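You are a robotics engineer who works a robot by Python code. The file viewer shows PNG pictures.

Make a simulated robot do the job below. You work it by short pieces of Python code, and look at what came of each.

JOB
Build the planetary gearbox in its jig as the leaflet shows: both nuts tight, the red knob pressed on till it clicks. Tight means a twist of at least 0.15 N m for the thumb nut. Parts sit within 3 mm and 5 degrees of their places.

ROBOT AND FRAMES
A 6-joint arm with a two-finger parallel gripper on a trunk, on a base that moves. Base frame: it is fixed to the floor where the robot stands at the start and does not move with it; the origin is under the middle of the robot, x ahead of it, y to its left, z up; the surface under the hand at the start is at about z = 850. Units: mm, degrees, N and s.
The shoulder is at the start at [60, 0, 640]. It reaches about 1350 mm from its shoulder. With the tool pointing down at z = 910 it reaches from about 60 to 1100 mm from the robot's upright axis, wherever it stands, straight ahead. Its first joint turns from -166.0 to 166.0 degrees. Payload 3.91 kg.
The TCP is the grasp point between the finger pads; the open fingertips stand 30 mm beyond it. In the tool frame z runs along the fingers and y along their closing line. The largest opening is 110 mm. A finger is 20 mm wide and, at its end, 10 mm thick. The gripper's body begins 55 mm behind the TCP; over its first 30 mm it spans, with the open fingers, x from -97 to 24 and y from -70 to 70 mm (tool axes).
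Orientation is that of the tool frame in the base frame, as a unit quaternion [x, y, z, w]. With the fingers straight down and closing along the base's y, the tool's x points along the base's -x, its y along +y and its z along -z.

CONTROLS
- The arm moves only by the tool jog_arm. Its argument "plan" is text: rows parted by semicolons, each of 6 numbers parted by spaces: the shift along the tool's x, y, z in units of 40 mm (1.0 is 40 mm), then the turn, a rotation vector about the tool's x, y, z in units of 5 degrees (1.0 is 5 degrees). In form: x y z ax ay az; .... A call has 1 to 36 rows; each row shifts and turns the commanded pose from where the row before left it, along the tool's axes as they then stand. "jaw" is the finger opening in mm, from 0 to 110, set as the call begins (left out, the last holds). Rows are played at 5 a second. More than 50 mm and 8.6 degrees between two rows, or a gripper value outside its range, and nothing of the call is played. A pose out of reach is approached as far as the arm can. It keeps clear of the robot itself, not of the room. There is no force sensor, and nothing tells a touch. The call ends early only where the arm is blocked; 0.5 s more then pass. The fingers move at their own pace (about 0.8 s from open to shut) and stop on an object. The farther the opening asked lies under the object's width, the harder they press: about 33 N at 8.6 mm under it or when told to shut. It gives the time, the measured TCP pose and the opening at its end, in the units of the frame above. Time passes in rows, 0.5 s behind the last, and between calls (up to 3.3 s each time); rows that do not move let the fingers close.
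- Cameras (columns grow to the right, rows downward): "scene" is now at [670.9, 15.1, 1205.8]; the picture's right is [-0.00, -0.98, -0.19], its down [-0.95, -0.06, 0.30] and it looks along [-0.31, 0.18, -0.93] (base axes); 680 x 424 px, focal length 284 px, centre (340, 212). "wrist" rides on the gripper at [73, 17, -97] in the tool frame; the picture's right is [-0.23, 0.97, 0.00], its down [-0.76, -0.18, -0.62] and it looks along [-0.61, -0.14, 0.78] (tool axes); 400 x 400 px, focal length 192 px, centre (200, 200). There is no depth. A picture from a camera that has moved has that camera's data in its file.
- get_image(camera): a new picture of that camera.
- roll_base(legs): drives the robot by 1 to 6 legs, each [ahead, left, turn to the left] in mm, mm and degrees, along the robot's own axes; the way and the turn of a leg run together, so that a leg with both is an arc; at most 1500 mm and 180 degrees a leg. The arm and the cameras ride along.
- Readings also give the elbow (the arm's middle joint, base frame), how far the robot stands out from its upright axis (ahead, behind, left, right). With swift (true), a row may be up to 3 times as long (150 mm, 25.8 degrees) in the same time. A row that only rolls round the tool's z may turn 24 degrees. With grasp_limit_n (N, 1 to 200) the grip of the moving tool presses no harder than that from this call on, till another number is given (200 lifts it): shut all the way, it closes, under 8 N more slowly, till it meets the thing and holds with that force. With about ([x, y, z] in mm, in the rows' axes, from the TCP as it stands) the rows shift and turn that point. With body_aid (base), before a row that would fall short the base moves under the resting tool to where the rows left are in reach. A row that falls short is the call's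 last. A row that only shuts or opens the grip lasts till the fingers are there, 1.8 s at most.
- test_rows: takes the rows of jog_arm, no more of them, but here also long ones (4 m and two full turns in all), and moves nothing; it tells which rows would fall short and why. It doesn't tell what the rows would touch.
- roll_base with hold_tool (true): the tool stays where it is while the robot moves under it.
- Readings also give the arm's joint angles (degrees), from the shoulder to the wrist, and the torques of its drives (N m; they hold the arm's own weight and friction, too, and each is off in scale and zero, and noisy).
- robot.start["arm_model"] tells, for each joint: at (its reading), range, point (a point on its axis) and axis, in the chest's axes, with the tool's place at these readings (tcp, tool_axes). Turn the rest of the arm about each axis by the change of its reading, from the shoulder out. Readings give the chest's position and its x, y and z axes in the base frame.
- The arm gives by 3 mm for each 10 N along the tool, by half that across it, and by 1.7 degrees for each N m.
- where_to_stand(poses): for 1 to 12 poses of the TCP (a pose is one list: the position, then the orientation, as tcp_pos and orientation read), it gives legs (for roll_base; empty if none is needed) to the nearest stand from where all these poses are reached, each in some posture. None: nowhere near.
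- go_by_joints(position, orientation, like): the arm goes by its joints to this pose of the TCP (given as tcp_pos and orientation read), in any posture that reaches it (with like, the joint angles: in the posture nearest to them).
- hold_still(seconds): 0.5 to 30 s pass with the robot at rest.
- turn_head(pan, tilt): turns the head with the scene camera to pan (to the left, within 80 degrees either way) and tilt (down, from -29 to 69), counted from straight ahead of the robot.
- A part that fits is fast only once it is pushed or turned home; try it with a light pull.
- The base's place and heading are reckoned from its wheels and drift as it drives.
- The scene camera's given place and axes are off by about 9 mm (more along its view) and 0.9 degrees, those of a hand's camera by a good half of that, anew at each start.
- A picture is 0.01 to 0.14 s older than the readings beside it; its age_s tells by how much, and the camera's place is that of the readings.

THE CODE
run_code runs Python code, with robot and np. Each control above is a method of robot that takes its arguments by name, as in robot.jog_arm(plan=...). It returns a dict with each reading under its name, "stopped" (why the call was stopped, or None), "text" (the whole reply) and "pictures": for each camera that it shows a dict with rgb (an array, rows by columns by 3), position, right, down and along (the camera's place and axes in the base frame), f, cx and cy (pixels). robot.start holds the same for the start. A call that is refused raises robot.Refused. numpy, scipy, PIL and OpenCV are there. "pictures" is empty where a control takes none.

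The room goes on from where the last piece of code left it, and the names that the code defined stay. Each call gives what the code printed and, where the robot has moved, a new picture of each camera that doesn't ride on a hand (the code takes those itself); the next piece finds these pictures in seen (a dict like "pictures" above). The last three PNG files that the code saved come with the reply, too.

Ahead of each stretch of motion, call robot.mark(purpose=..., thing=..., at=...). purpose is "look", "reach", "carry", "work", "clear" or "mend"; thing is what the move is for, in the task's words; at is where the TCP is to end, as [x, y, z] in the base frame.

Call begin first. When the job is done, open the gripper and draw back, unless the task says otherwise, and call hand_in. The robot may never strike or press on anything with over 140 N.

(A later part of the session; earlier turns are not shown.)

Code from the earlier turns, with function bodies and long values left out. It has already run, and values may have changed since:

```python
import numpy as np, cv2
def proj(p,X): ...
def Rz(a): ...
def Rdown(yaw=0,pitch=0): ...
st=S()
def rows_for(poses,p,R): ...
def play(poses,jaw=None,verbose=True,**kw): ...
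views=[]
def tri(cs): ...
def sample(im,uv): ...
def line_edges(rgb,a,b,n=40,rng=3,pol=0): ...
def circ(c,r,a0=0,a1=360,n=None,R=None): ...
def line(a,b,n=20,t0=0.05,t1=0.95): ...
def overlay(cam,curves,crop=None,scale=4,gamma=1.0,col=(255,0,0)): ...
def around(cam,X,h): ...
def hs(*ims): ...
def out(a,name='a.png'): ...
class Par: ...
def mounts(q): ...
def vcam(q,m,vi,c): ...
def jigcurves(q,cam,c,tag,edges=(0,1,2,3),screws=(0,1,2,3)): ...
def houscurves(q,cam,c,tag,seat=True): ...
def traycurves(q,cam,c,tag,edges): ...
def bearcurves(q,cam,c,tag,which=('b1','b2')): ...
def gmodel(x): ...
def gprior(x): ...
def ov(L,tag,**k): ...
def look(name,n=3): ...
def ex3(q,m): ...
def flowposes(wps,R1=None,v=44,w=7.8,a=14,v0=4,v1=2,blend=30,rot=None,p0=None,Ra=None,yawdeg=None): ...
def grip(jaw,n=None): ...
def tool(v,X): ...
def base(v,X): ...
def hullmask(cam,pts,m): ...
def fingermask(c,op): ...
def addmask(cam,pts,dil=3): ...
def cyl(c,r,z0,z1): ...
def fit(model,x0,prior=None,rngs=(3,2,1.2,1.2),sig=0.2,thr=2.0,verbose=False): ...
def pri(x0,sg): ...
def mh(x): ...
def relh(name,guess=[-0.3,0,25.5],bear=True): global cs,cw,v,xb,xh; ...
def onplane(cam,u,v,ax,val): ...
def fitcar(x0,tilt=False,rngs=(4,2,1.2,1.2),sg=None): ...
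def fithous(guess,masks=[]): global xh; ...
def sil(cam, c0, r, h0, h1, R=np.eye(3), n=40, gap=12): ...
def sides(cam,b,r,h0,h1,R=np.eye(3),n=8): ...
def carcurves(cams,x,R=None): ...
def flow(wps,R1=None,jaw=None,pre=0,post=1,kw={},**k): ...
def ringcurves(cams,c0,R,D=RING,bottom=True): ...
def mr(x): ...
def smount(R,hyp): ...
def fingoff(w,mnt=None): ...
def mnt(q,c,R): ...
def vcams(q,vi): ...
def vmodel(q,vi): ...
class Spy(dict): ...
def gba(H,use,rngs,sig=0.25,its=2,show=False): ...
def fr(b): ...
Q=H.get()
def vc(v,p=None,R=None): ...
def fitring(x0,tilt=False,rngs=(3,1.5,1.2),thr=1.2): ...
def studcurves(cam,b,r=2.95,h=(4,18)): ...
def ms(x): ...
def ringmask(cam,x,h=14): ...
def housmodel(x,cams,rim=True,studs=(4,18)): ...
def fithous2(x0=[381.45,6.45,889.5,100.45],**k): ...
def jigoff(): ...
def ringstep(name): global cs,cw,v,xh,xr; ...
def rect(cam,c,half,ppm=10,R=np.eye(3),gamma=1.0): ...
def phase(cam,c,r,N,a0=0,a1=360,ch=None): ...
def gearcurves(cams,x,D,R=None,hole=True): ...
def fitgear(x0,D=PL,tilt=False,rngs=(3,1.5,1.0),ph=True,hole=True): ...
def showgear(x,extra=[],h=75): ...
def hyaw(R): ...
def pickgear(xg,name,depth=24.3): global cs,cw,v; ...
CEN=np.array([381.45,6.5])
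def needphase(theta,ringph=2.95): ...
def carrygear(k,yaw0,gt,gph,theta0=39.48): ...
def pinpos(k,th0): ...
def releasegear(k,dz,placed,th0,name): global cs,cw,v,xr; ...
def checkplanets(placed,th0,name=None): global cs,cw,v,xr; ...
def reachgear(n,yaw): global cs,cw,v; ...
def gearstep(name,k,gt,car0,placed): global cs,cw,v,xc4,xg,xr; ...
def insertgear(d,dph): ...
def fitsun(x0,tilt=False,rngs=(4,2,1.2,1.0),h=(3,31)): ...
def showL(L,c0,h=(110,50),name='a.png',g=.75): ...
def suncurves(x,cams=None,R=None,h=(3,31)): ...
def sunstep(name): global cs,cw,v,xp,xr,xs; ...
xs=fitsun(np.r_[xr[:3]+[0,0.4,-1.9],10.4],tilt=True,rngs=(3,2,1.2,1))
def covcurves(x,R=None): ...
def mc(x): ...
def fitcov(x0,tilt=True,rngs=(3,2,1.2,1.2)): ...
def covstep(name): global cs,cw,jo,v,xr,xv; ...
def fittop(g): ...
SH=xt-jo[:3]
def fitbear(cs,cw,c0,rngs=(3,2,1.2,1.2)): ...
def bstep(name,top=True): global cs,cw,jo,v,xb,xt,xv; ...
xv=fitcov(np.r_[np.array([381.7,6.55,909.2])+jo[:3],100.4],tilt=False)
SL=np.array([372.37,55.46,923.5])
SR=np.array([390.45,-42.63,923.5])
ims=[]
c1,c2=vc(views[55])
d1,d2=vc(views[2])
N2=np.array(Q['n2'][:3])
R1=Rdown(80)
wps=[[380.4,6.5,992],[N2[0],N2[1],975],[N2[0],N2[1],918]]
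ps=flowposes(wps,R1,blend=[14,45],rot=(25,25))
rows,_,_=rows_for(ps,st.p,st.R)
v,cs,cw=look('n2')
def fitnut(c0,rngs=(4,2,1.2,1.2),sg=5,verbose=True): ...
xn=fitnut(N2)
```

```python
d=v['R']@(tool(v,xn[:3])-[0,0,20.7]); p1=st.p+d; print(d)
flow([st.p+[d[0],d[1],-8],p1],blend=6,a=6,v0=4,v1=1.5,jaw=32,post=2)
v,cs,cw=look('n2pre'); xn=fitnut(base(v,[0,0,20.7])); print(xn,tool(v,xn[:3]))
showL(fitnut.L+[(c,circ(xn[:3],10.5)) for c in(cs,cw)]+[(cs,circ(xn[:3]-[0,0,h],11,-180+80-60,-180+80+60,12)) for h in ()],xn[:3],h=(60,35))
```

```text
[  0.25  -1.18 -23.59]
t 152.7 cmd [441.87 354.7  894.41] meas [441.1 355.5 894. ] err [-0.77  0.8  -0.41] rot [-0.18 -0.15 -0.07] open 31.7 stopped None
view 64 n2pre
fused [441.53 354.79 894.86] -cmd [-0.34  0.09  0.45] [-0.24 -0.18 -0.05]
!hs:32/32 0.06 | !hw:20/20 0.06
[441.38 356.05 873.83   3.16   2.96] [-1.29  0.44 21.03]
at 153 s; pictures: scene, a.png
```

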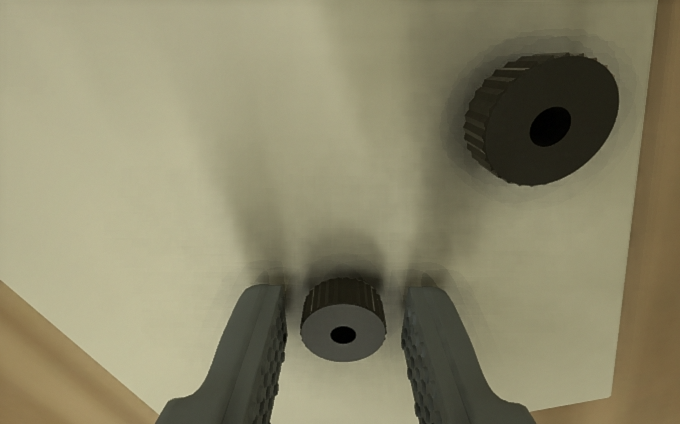

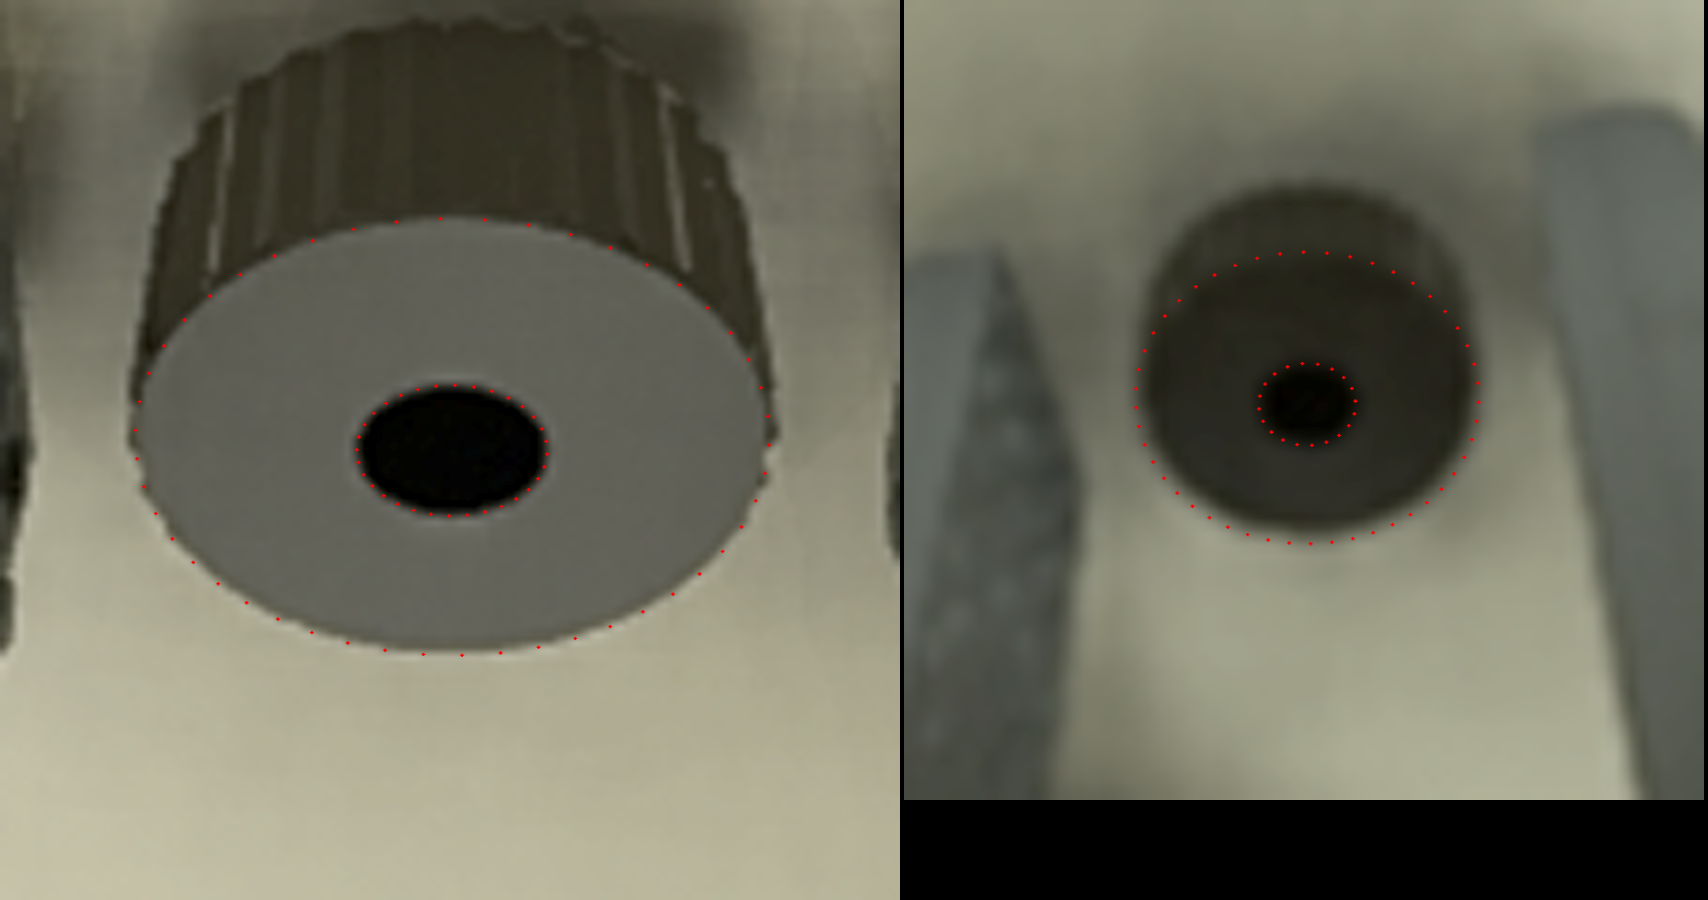

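```python
p1=st.p+st.R@np.array([-1.15,0.3,0])
play([(p1,st.R)]*2)
grip(0,20)
v,cs,cw=look('n2held'); xn=fitnut(base(v,[0,0,21])); nt=tool(v,xn[:3]); print(xn,nt)
```

```text
t 153.5 cmd [441.77 355.89 894.41] meas [440.3 356.3 894.9] err [-1.47  0.41  0.49] rot [-0.18 -0.15 -0.07] open 31.7 stopped None
t 154.2 cmd [441.77 355.89 894.41] meas [441.7 356.3 894.6] err [-0.07  0.41  0.19] rot [-0.25 -0.06 -0.07] open 20.9 stopped None
view 65 n2held
fused [441.75 356.32 895.25] -cmd [-0.02  0.44  0.84] [-0.29 -0.12 -0.04]
!hs:32/32 0.06 | !hw:20/20 0.10
[441.67 355.63 874.85   3.16   3.06] [ 0.6   0.02 20.4 ]
at 154 s; pictures: scene
```

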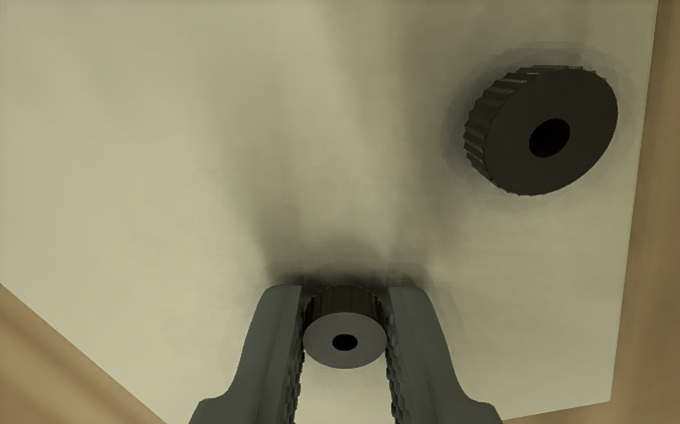

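```python
R1=Rdown(168); tgt=SL+[0,0,4]-R1@(nt+[0,0,14.7])
wps=[st.p+[0,0,75],[tgt[0],tgt[1],985],tgt]
ps=flowposes(wps,R1,blend=[45,18],rot=(20,20),a=11)
rows,_,_=rows_for(ps,st.p,st.R); print(len(ps),robot.test_rows(plan='; '.join(rows))['text'][:300])
robot.mark(purpose='carry',thing='first thumb nut',at=[float(tgt[0]),float(tgt[1]),957])
flow(wps,R1,blend=[45,18],rot=(20,20),a=11,post=2)
v,cs,cw=look('n2over'); print(st.last['joint angles'],st.last['joint torques']); xn=fitnut(base(v,nt)); print(xn,tool(v,xn[:3]))
jo=jigoff()
showL(fitnut.L+[(c,circ(xn[:3],10.5)) for c in(cs,cw)]+[(c,cu) for c in (cs,cw) for cu in sides(c,SL+jo[:3],2.9,-13,-1)]+[(c,circ(np.r_[SL[:2],910]+jo[:3],r)) for c in (cs,cw) for r in (3.4,9)],xn[:3]-[0,0,16],h=(75,40))
```

```text
16 every row is in reach
t 158.6 cmd [371.79  55.6  962.6 ] meas [372.7  55.5 963.4] err [ 0.91 -0.1   0.8 ] rot [ 0.11 -0.01  0.18] open 20.9 stopped None
view 66 n2over
fused [372.61  55.65 963.5 ] -cmd [0.83 0.05 0.9 ] [ 0.15 -0.11  0.18]
[-9.9, -27.5, 0.0, 124.3, 0.2, 83.1, -158.2] [-2.41, 3.16, 0.11, -21.4, 0.24, -0.05, -0.13]
!hs:32/32 0.04 | !hw:20/20 0.02
[373.29  55.53 943.18   3.2    2.82] [ 0.66  0.04 20.32]
ssc0:12/12 0.13 | ssc1:4/7 0.40 | ssc2:8/12 0.20 | ssc3:7/12 0.36 | wsc0:12/12 0.16 | wsc1:0/0 -1.00 | wsc2:12/12 0.04 | wsc3:3/4 0.16
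jig off [ 0.13  0.56 -0.09 -0.04]
at 159 s; pictures: scene, a.png
```

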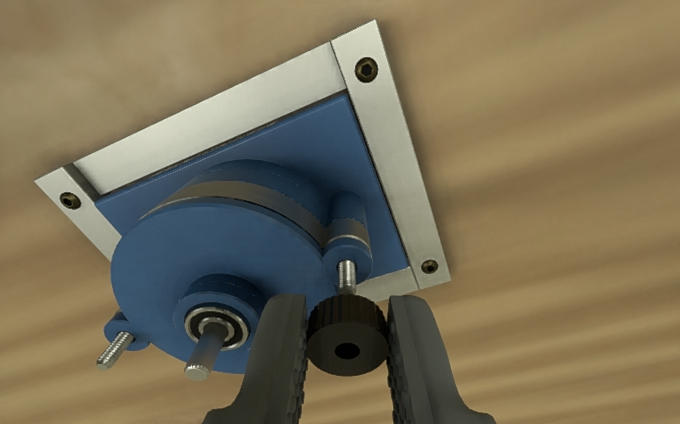

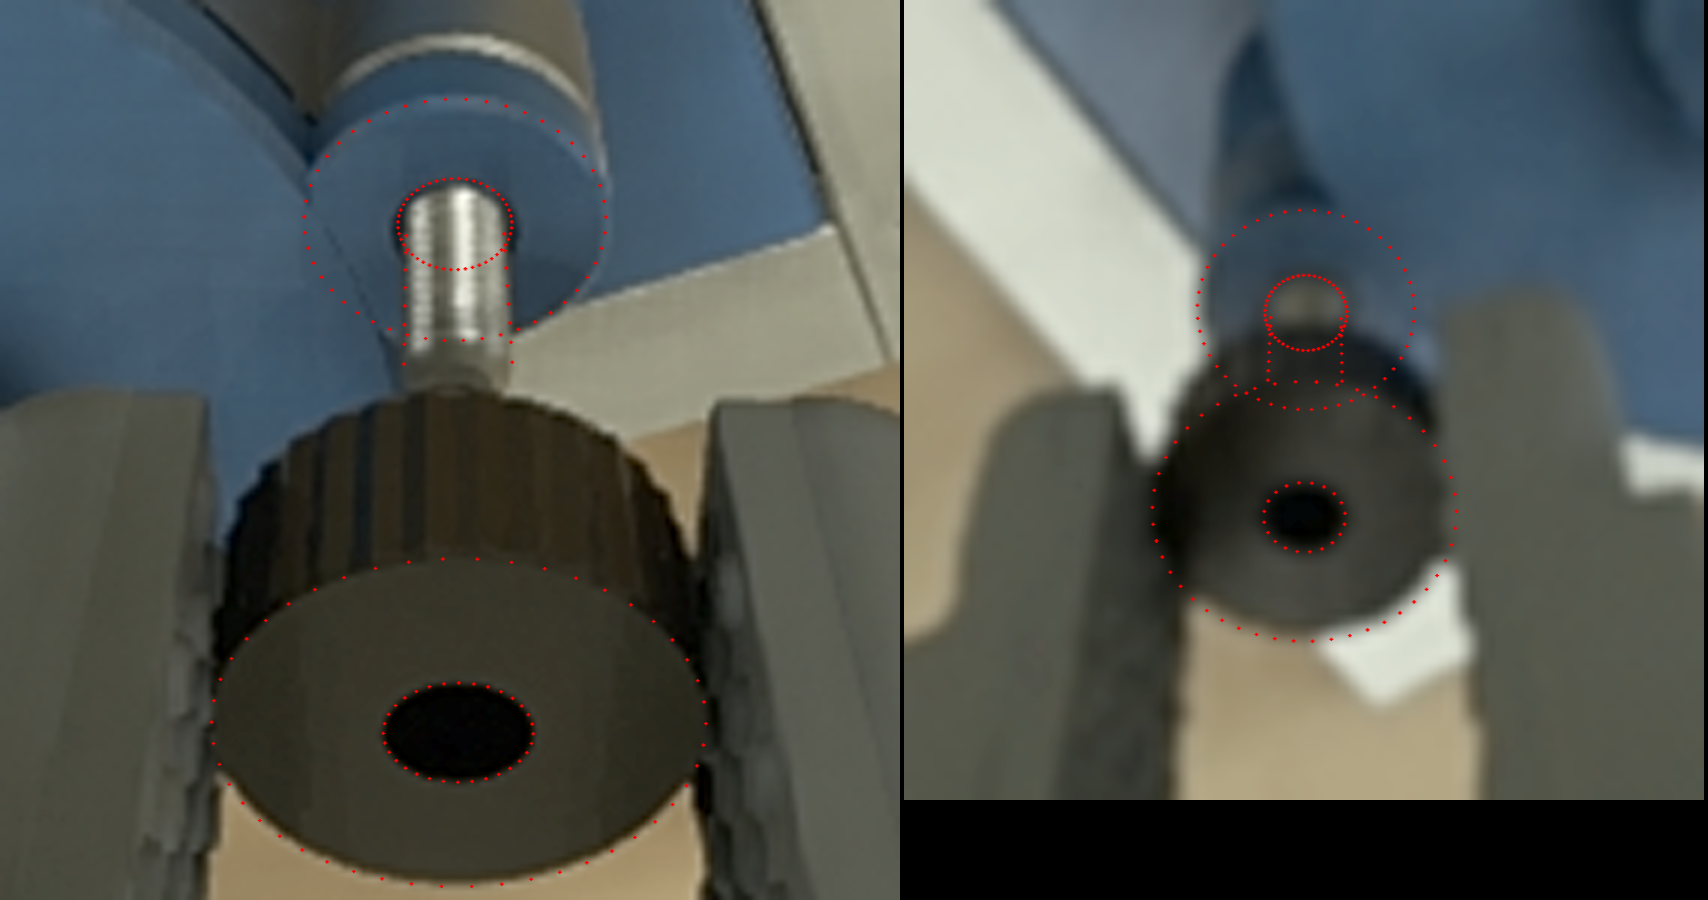

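```python
def nstep(name,S,guess=None,show=True,new=True,cov=True,sg=5):
    global v,cs,cw,xn,xv,jo,xs
    if new: v,cs,cw=look(name)
    print('J',st.last['joint angles'][-1],'tq',st.last['joint torques'])
    g=base(v,nt) if guess is None else guess
    xn=fitnut(g,verbose=False,sg=sg); print('nut in tool',tool(v,xn[:3]),xn[3:])
    for c in(cs,cw):
        addmask(c,cyl(xn,11.4,xn[2],xn[2]-10.5)); addmask(c,cyl(xn,7.5,xn[2],xn[2]-15))
    jo=jigoff()
    x0=np.r_[S[:2]+jo[:2],923.5+jo[2]]
    mk=lambda x:[(cs,cu,0,'st') for cu in sides(cs,x,2.9,-12,-2,n=12)]
    xs=fit(mk,x0,pri(x0,[.5,.5,.01]),rngs=(2,1.2,1),verbose=True,thr=1.2)
    for c in(cs,cw):
        for b,r_,z in((SL,3.3,924),(SR,3.3,924),(SH,4.3,939)): addmask(c,cyl(b+jo[:3],r_,912,z))
        addmask(c,cyl(np.r_[CEN[:2],0]+jo[:3],11.3,919,922.5))
    L=fitnut.L+[(c,circ(xn[:3],10.5)) for c in(cs,cw)]+mk(xs)
    print('stud(map)-nut',S+jo[:3]-xn[:3],'stud(seen)-nut',(xs-xn[:3])[:2],'nut top in map',xn[2]-jo[2])
    if cov:
        xv=fitcov(np.r_[np.array([381.7,6.55,909.2])+jo[:3],100.4],tilt=False); L+=fitcov.L
        sgn=1 if S[1]>0 else -1; hole=xv[:3]+sgn*Rz(xv[3])@[49.9,0,0]
        print('lug-nut',hole-xn[:3])
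    if show: showL(L,xn[:3]-[0,0,12],h=(75,40))
nstep('',SL,new=False)
# thread pitch from the stud's highlight
zz=np.linspace(911,922,221); dcam=cs['position'][:2]-xs[:2]; dcam/=np.linalg.norm(dcam)
from scipy.ndimage import map_coordinates
g=cs['rgb'].mean(2)
for a in(-55,-40,0,15):
    e=Rz(a)[:2,:2]@dcam*2.9; uv=proj(cs,np.c_[np.tile(xs[:2]+e,(221,1)),zz]); s=map_coordinates(g,[uv[:,1]-.5,uv[:,0]-.5],order=3); s-=np.polyval(np.polyfit(zz-916,s,3),zz-916)
    P=np.linspace(.7,3.5,200); A=[abs((s*np.exp(2j*np.pi*zz/p)).sum())/221 for p in P]; print(a,P[np.argmax(A)],max(A))
```

```text
J -158.2 tq [-2.41, 3.16, 0.11, -21.4, 0.24, -0.05, -0.13]
nut in tool [ 0.66  0.04 20.32] [3.2  2.82]
ssc0:12/12 0.13 | ssc1:4/7 0.40 | ssc2:8/12 0.20 | ssc3:7/12 0.35 | wsc0:12/12 0.17 | wsc1:0/0 -1.00 | wsc2:12/12 0.04 | wsc3:0/0 -1.00
jig off [ 0.12  0.56 -0.09 -0.04]
st:0/2 1.29 | st:10/10 0.18
stud(map)-nut [ -0.79   0.49 -19.77] stud(seen)-nut [-0.62  0.36] nut top in map 943.2677210444108
o:31/34 0.16 | o:5/5 0.38 | lug0:7/13 0.47 | hole0:0/1 0.53 | lug1:9/11 0.22 | hole1:4/7 0.45 | o:21/26 0.23 | o:6/18 0.62 | lug0:1/4 0.81 | hole0:0/0 -1.00 | lug1:7/11 0.37 | hole1:2/2 0.11 | bo:14/17 0.14 | bi:0/0 -1.00 | bo:13/28 0.54 | bi:0/0 -1.00
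cover [381.96   7.13 909.3  100.35   0.01  -0.03] in tool [19.02 45.73 54.09]
lug-nut [ -0.29   0.69 -33.88]
-55 3.5 3.1858080496013432
-40 3.5 2.6032238543378
0 2.8386934673366833 2.949654726557927
15 1.7130653266331657 1.5844806892436012
at 159 s; pictures: a.png
```

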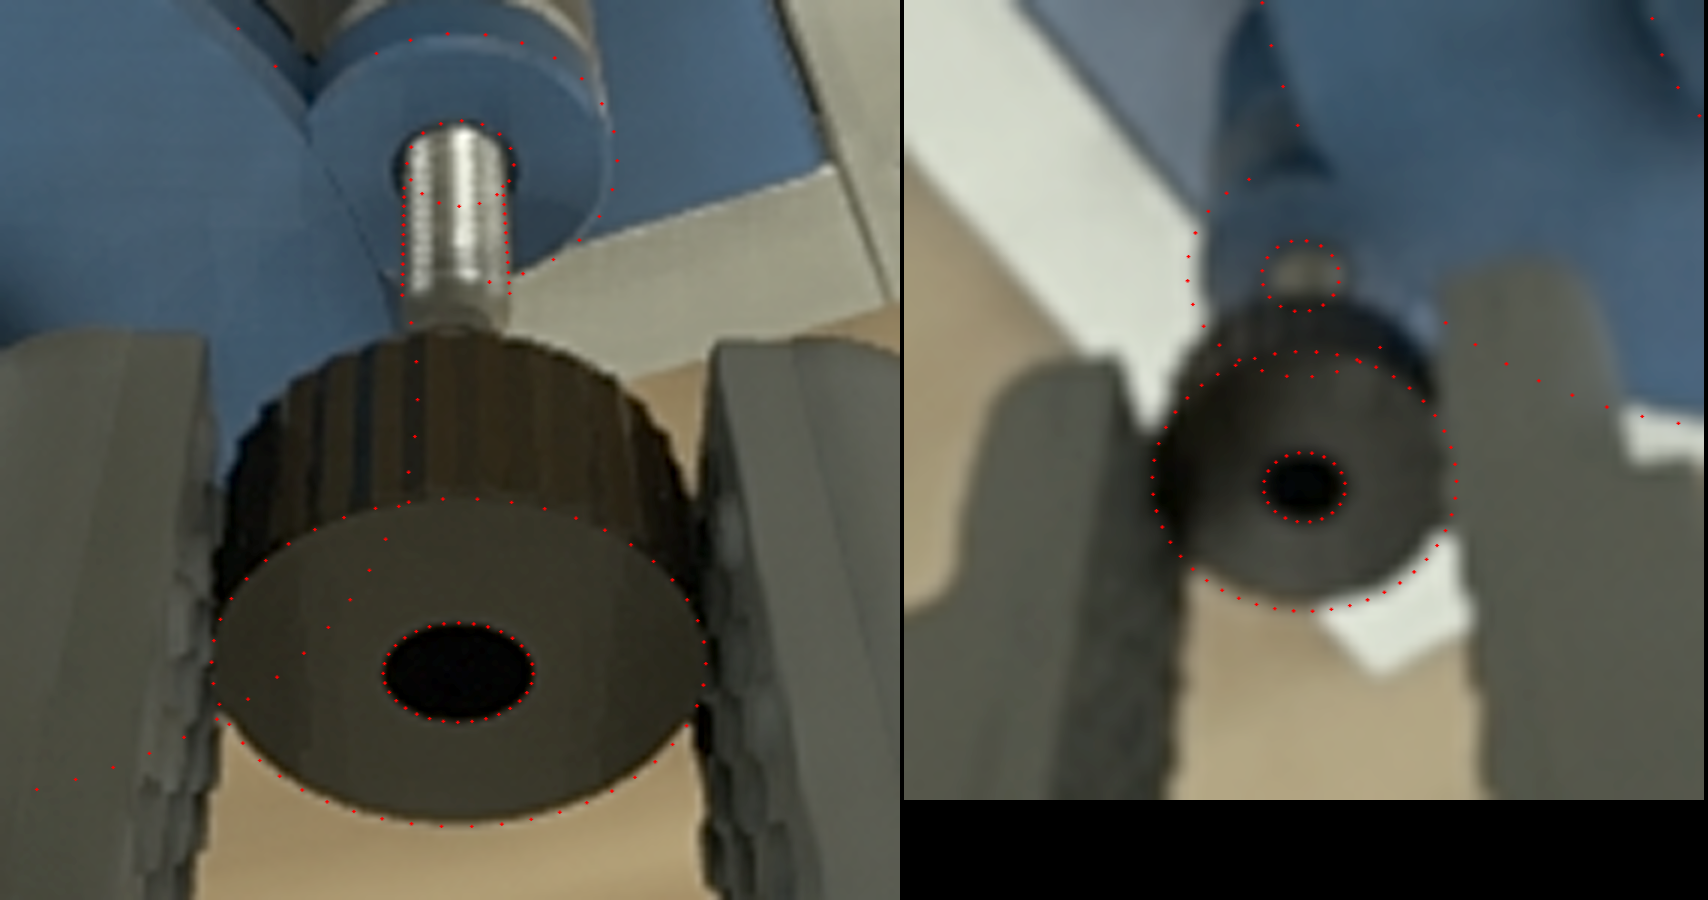

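```python
p0=st.p.copy()
play([(p0+d,st.R) for d in ([-.4,.3,-1.5],[-.45,.35,-3.5],[-.45,.35,-4.8],[-.45,.35,-4.8])])
nstep('n2a',SL)
```

```text
t 159.6 cmd [371.34  55.95 957.8 ] meas [372.1  56.5 958.9] err [0.76 0.55 1.1 ] rot [ 0.11 -0.01  0.18] open 20.9 stopped None
view 67 n2a
fused [372.39  56.75 958.7 ] -cmd [1.05 0.79 0.9 ] [ 0.15 -0.12  0.21]
J -158.0 tq [-1.61, 3.08, -0.55, -21.48, 0.06, 0.07, -0.17]
nut in tool [ 0.67  0.04 20.33] [3.2  2.85]
ssc0:12/12 0.10 | ssc1:1/2 0.56 | ssc2:7/12 0.40 | ssc3:9/12 0.43 | wsc0:12/12 0.25 | wsc1:0/0 -1.00 | wsc2:12/12 0.07 | wsc3:0/0 -1.00
jig off [ 0.16  0.97 -0.06  0.01]
st:0/2 0.91 | st:4/4 0.06
stud(map)-nut [ -0.54  -0.2  -14.93] stud(seen)-nut [-0.27 -0.2 ] nut top in map 938.4260307758955
o:30/35 0.19 | o:1/4 0.53 | lug0:5/11 0.58 | hole0:2/2 0.31 | lug1:8/11 0.24 | hole1:5/8 0.42 | o:20/25 0.32 | o:8/15 0.45 | lug0:2/5 0.51 | hole0:0/0 -1.00 | lug1:6/10 0.28 | hole1:3/3 0.14 | bo:16/18 0.21 | bi:0/0 -1.00 | bo:15/30 0.50 | bi:0/0 -1.00
cover [381.93   7.7  909.39 100.45   0.01  -0.04] in tool [19.29 46.21 49.2 ]
lug-nut [ -0.2    0.15 -28.98]
at 160 s; pictures: scene, a.png
```

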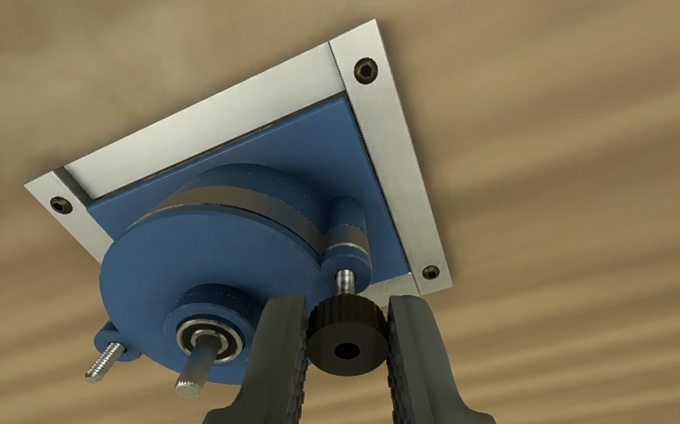

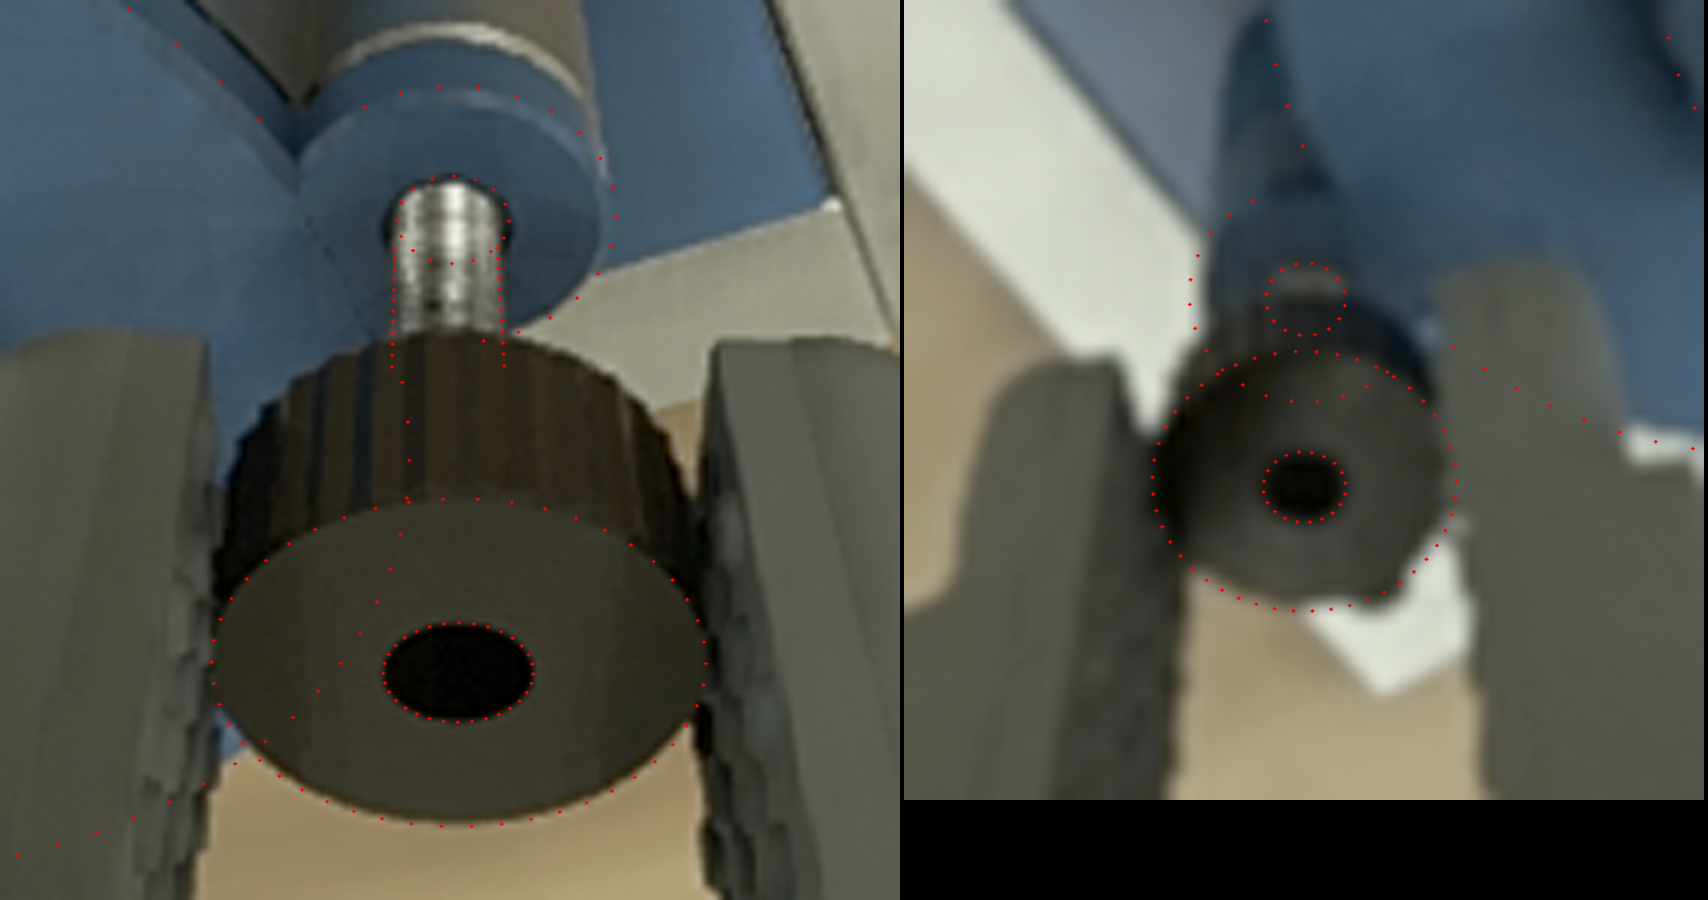

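```python
p0=st.p.copy()
play([(p0+d,st.R) for d in ([-.15,-.05,-1.2],[-.2,-.05,-2.6],[-.2,-.05,-4],[-.2,-.05,-4])])
nstep('n2b',SL)
```

```text
t 160.6 cmd [371.14  55.9  953.8 ] meas [371.   55.7 954.3] err [-0.14 -0.2   0.5 ] rot [ 0.11 -0.01  0.18] open 20.9 stopped None
view 68 n2b
fused [371.82  55.61 953.93] -cmd [ 0.68 -0.3   0.13] [ 0.09 -0.07  0.19]
J -158.0 tq [-1.6, 3.58, -0.66, -22.14, 0.43, 0.01, -0.25]
nut in tool [ 0.64  0.05 20.31] [3.19 2.76]
ssc0:12/12 0.15 | ssc1:2/4 0.49 | ssc2:6/12 0.50 | ssc3:7/12 0.46 | wsc0:12/12 0.14 | wsc1:0/0 -1.00 | wsc2:12/12 0.19 | wsc3:3/3 0.20
jig off [-0.35 -0.54 -0.32  0.01]
st:0/0 -1.00 | st:0/0 -1.00
stud(map)-nut [ -0.44  -0.54 -10.44] stud(seen)-nut [-0.44 -0.54] nut top in map 933.9367467031933
o:31/35 0.18 | o:0/4 0.60 | lug0:5/7 0.38 | hole0:3/4 0.22 | lug1:8/11 0.10 | hole1:2/7 0.71 | o:22/26 0.29 | o:11/16 0.34 | lug0:0/4 0.87 | hole0:0/0 -1.00 | lug1:7/11 0.23 | hole1:3/4 0.22 | bo:12/15 0.24 | bi:2/2 0.24 | bo:17/29 0.47 | bi:0/0 -1.00
cover [381.44   6.26 909.15 100.36   0.01  -0.04] in tool [19.48 46.42 44.71]
lug-nut [  0.01  -0.12 -24.46]
at 161 s; pictures: scene, a.png
```

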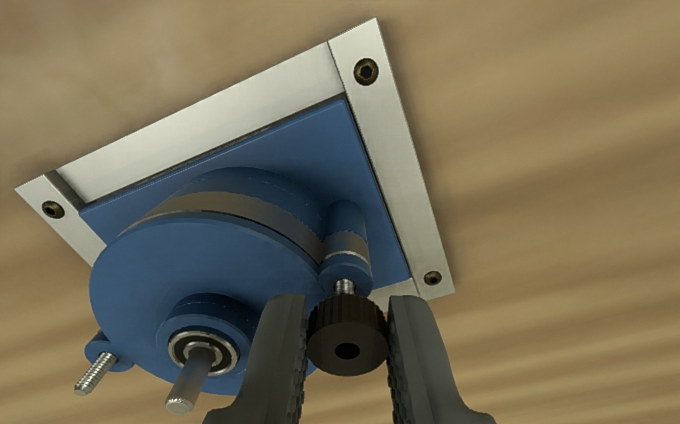

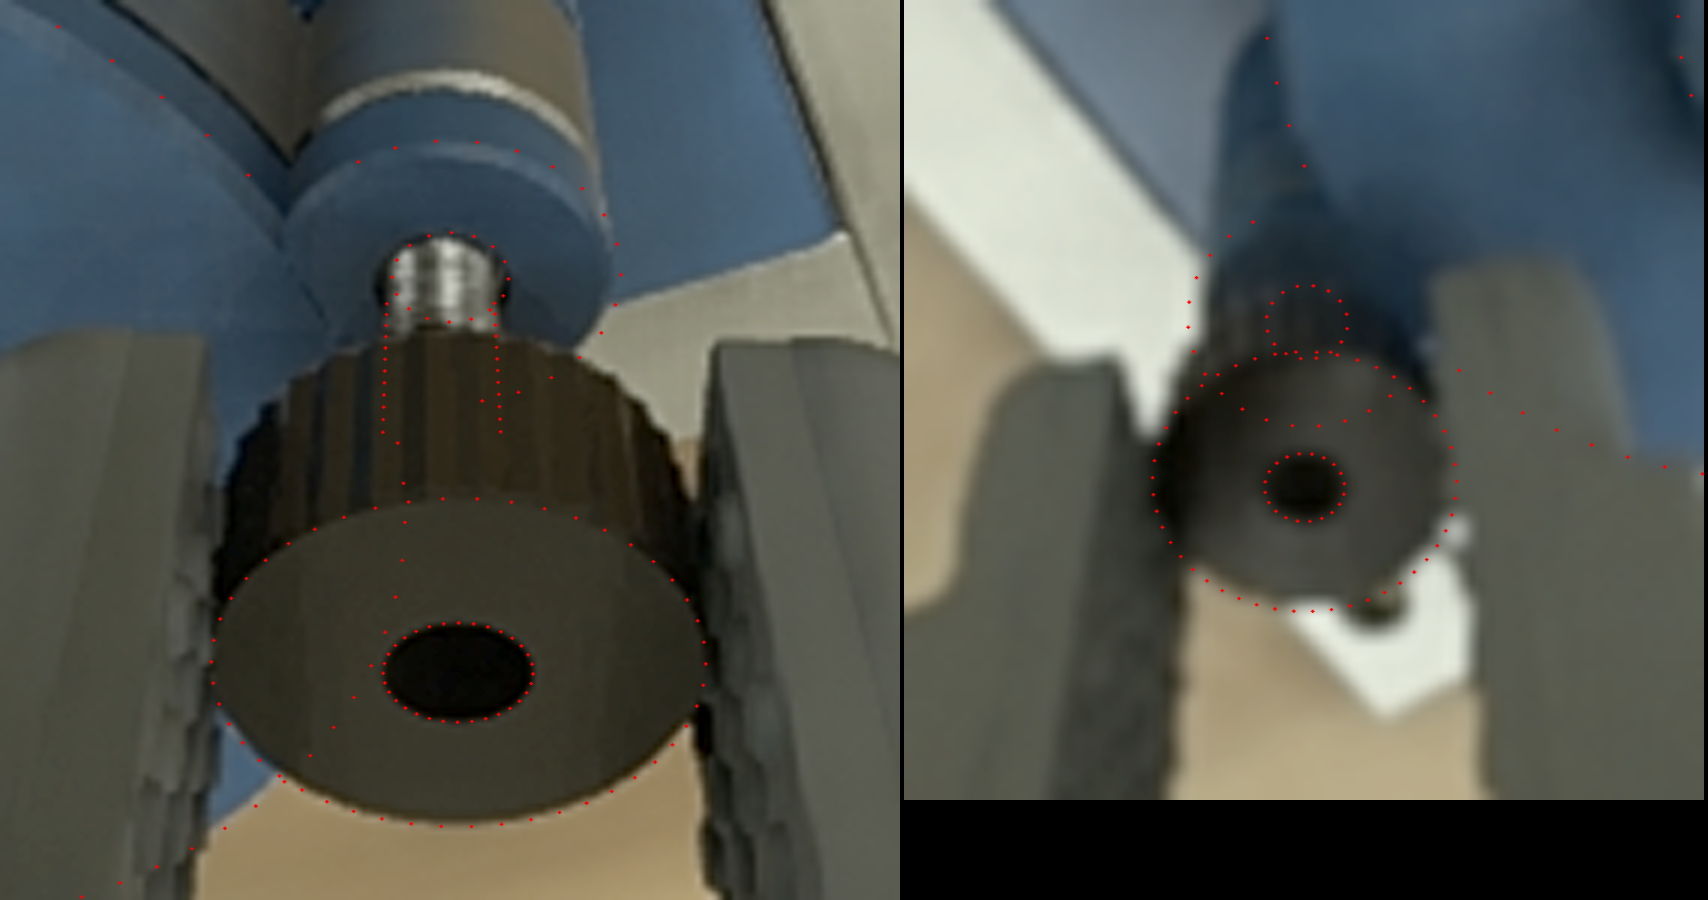

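```python
p0=st.p.copy()
play([(p0+d,st.R) for d in ([-.1,-.25,-1.2],[-.15,-.3,-2.4],[-.15,-.3,-3.5],[-.15,-.3,-3.5])])
nstep('n2c',SL)
```

```text
t 161.6 cmd [370.99  55.6  950.3 ] meas [371.6  55.8 949.7] err [ 0.61  0.2  -0.6 ] rot [ 0.11 -0.01  0.18] open 20.9 stopped None
view 69 n2c
fused [371.73  55.7  950.5 ] -cmd [0.75 0.1  0.2 ] [ 0.18 -0.1   0.22]
J -158.1 tq [-1.78, 3.64, -0.39, -22.37, 0.22, -0.02, -0.25]
nut in tool [ 0.63  0.04 20.3 ] [3.19 2.8 ]
ssc0:12/12 0.18 | ssc1:3/5 0.44 | ssc2:7/12 0.45 | ssc3:7/12 0.46 | wsc0:12/12 0.15 | wsc1:0/0 -1.00 | wsc2:12/12 0.10 | wsc3:5/5 0.26
jig off [-0.42 -0.12 -0.74 -0.01]
st:0/0 -1.00 | st:0/0 -1.00
stud(map)-nut [-0.42 -0.25 -7.44] stud(seen)-nut [-0.42 -0.25] nut top in map 930.9391959753328
o:28/35 0.21 | o:0/6 0.79 | lug0:4/8 0.59 | hole0:0/2 0.67 | lug1:8/11 0.17 | hole1:3/8 0.60 | o:22/23 0.22 | o:19/25 0.29 | lug0:1/3 0.71 | hole0:0/0 -1.00 | lug1:6/10 0.41 | hole1:4/5 0.34 | bo:15/17 0.25 | bi:1/1 0.23 | bo:15/26 0.41 | bi:0/0 -1.00
cover [381.38   6.45 908.66 100.41   0.01  -0.05] in tool [19.46 46.39 41.7 ]
lug-nut [ -0.02  -0.07 -21.53]
at 162 s; pictures: scene, a.png
```

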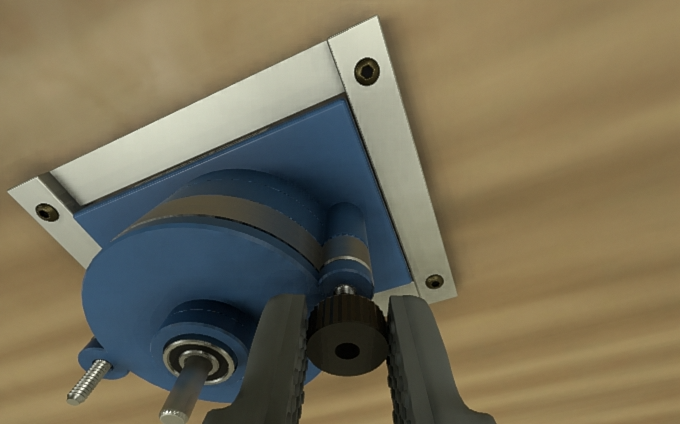

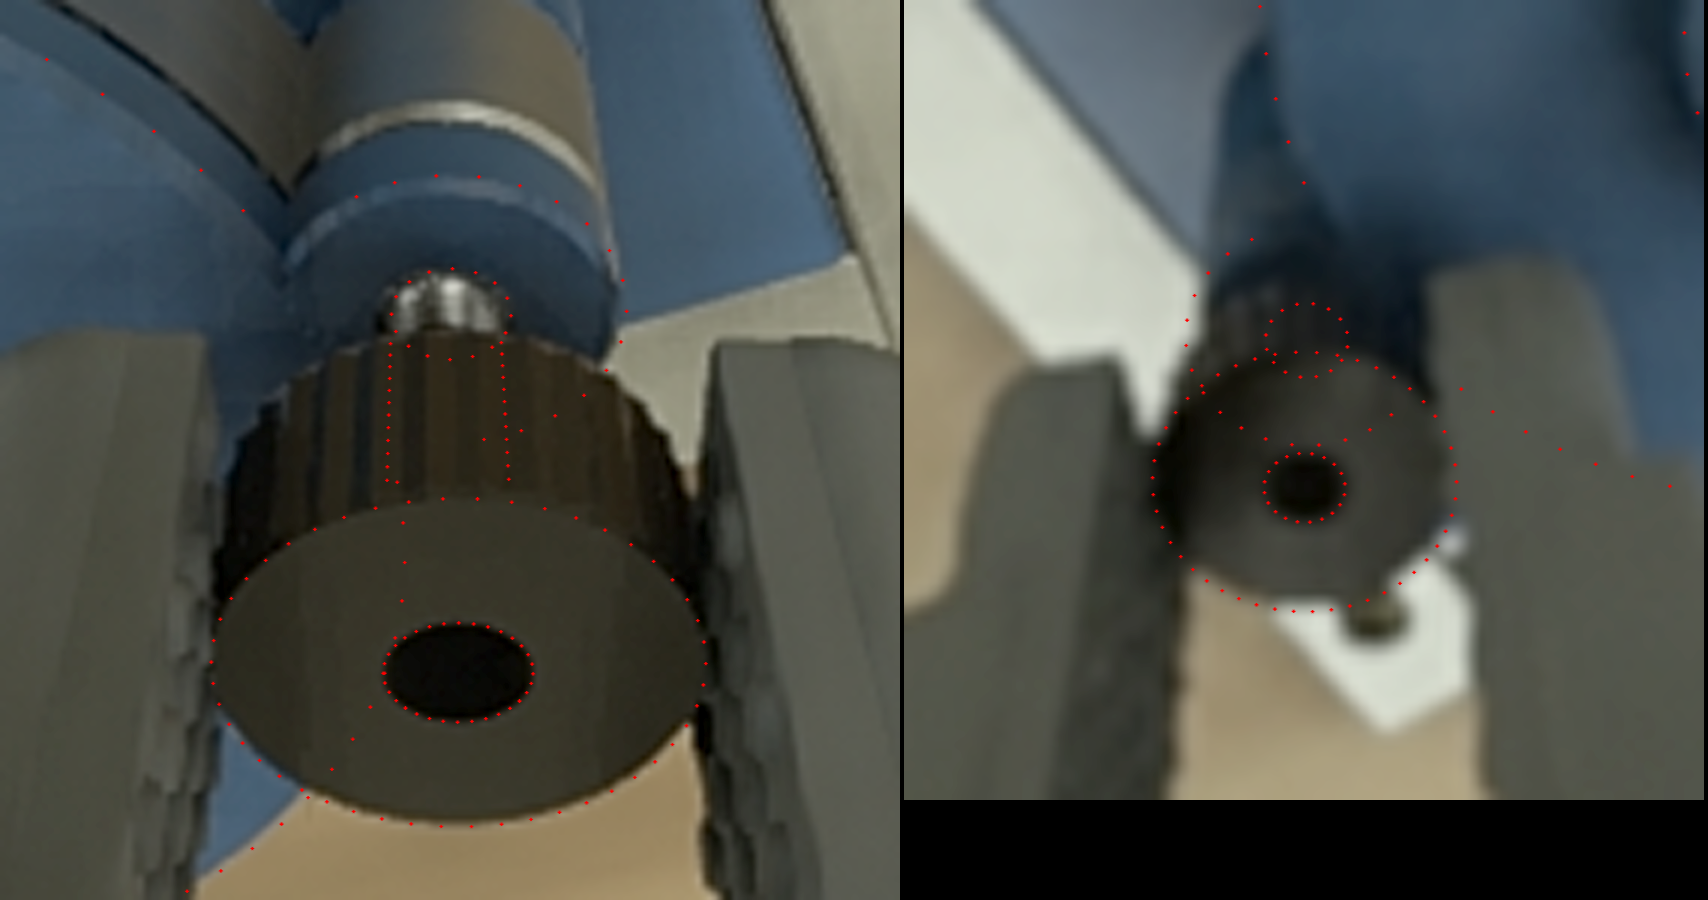

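```python
p0=st.p.copy()
play([(p0+d,st.R) for d in ([0,0,-1],[0,0,-2],[0,0,-3],[0,0,-3])])
nstep('n2d',SL)
```

```text
t 162.5 cmd [370.99  55.6  947.3 ] meas [371.7  55.7 948.1] err [0.71 0.1  0.8 ] rot [ 0.11 -0.01  0.18] open 20.9 stopped None
view 70 n2d
fused [371.81  55.85 948.26] -cmd [0.82 0.25 0.96] [ 0.11 -0.1   0.18]
J -158.1 tq [-3.09, 2.18, -0.38, -19.35, 0.31, -0.04, -0.05]
nut in tool [ 1.88  0.04 21.59] [3.27 1.71]
ssc0:11/12 0.25 | ssc1:6/7 0.16 | ssc2:8/11 0.28 | ssc3:7/12 0.42 | wsc0:12/12 0.11 | wsc1:0/0 -1.00 | wsc2:12/12 0.09 | wsc3:8/10 0.20
jig off [-0.22  0.26 -0.4  -0.05]
st:0/0 -1.00 | st:0/0 -1.00
stud(map)-nut [-1.53  0.25 -3.58] stud(seen)-nut [-1.53  0.25] nut top in map 927.075036630779
o:31/34 0.21 | o:0/2 0.78 | lug0:5/7 0.34 | hole0:0/0 -1.00 | lug1:6/9 0.28 | hole1:3/9 0.57 | o:21/22 0.28 | o:20/29 0.23 | lug0:0/0 -1.00 | hole0:0/0 -1.00 | lug1:9/10 0.30 | hole1:4/5 0.28 | bo:10/14 0.39 | bi:0/0 -1.00 | bo:13/27 0.56 | bi:0/0 -1.00
cover [381.61   6.89 908.99 100.25   0.01  -0.03] in tool [19.57 46.   39.2 ]
lug-nut [ -0.94   0.52 -17.68]
at 163 s; pictures: scene, a.png
```

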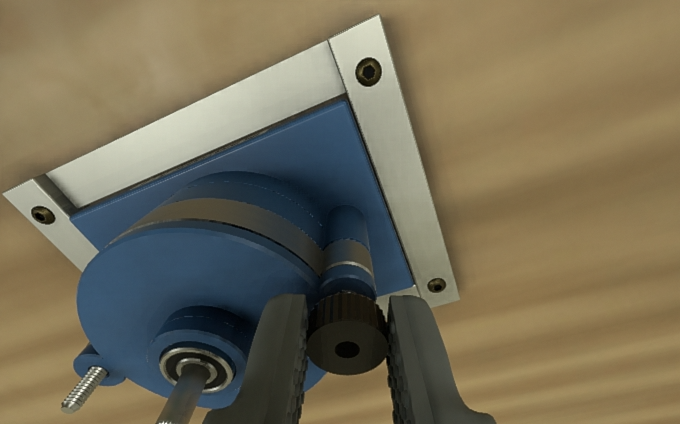

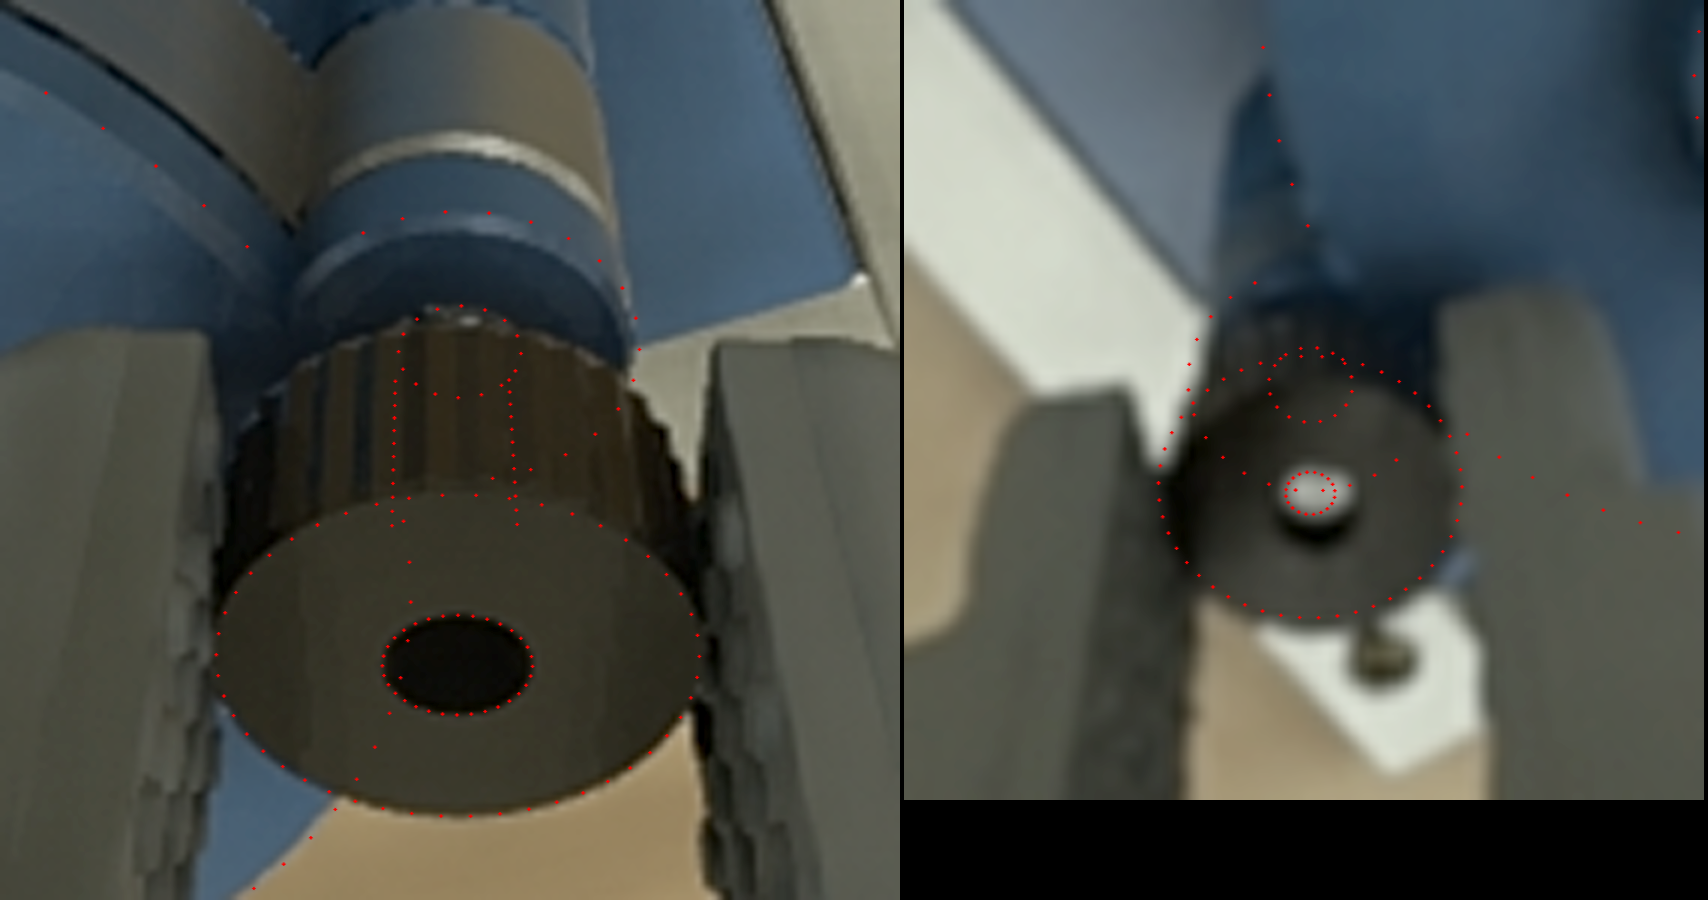

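```python
def fitnut2(c0,rngs=(3,2,1.2,1.2),sg=3,verbose=True,rad=None):
    yw=hyaw(v['R'])
    rr=NR if rad is None else rad
    x0=np.r_[c0[:3],rr]
    mk=lambda x:[(cs,circ(x[:3],x[3],n=32),0,'!hs'),(cs,circ(x[:3],x[4],yw-60,yw+60,n=16),0,'!o1'),(cs,circ(x[:3],x[5],yw+125,yw+235,n=16),0,'!o2'),(cw,circ(x[:3],x[6],yw-50,yw+50,n=14),0,'!ow'),(cw,circ(x[:3],x[7],yw+130,yw+230,n=14),0,'!ow2')]
    x=fit(mk,x0,pri(x0,[sg]*3+[.02 if rad is None else .5]*5),verbose=verbose,rngs=rngs,thr=1.0); fitnut.L=mk(x); return x
keep=(v,cs,cw); RR=[]
for i in (66,67,68,69):
    v=views[i]; cs,cw=vc(v); x=fitnut(base(v,nt),verbose=False)
    y=fitnut2(x[:3],sg=.001,rad=[3.2,10.4,10.4,10.3,10.3]); print(y[3:]); RR.append(y[3:])
NR=np.median(RR,0)
for i in (66,67,68,69,70):
    v=views[i]; cs,cw=vc(v); y=fitnut2(base(v,nt)); print(tool(v,y[:3]),fit.sd[:3])
v,cs,cw=keep
showL(fitnut.L,y[:3]-[0,0,5],h=(60,30),g=.55)
```

```text
!hs:32/32 0.04 | !o1:16/16 0.08 | !o2:16/16 0.06 | !ow:14/14 0.06 | !ow2:8/11 0.34
[ 3.2  10.48 10.32 10.1  10.67]
!hs:32/32 0.04 | !o1:16/16 0.05 | !o2:16/16 0.04 | !ow:11/11 0.07 | !ow2:9/11 0.19
[ 3.2  10.48 10.32 10.12 10.65]
!hs:32/32 0.05 | !o1:16/16 0.05 | !o2:16/16 0.06 | !ow:12/13 0.08 | !ow2:10/11 0.18
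[ 3.19 10.47 10.32 10.09 10.72]
!hs:32/32 0.04 | !o1:16/16 0.10 | !o2:16/16 0.05 | !ow:14/14 0.08 | !ow2:9/11 0.15
[ 3.19 10.46 10.32 10.06 10.71]
!hs:32/32 0.04 | !o1:16/16 0.07 | !o2:16/16 0.07 | !ow:14/14 0.06 | !ow2:9/12 0.34
[ 0.64  0.04 20.31] [0.03 0.01 0.02]
!hs:32/32 0.04 | !o1:16/16 0.05 | !o2:16/16 0.05 | !ow:11/11 0.06 | !ow2:10/11 0.20
[ 0.64  0.04 20.31] [0.03 0.01 0.03]
!hs:32/32 0.04 | !o1:16/16 0.06 | !o2:16/16 0.06 | !ow:12/13 0.10 | !ow2:10/11 0.17
[ 0.66  0.04 20.33] [0.03 0.01 0.02]
!hs:32/32 0.05 | !o1:16/16 0.08 | !o2:16/16 0.05 | !ow:14/14 0.08 | !ow2:9/11 0.14
[ 0.66  0.04 20.32] [0.03 0.01 0.02]
!hs:32/32 0.06 | !o1:15/15 0.07 | !o2:16/16 0.05 | !ow:12/14 0.16 | !ow2:10/11 0.20
[ 0.55  0.06 20.59] [0.03 0.01 0.03]
at 163 s; pictures: a.png
```

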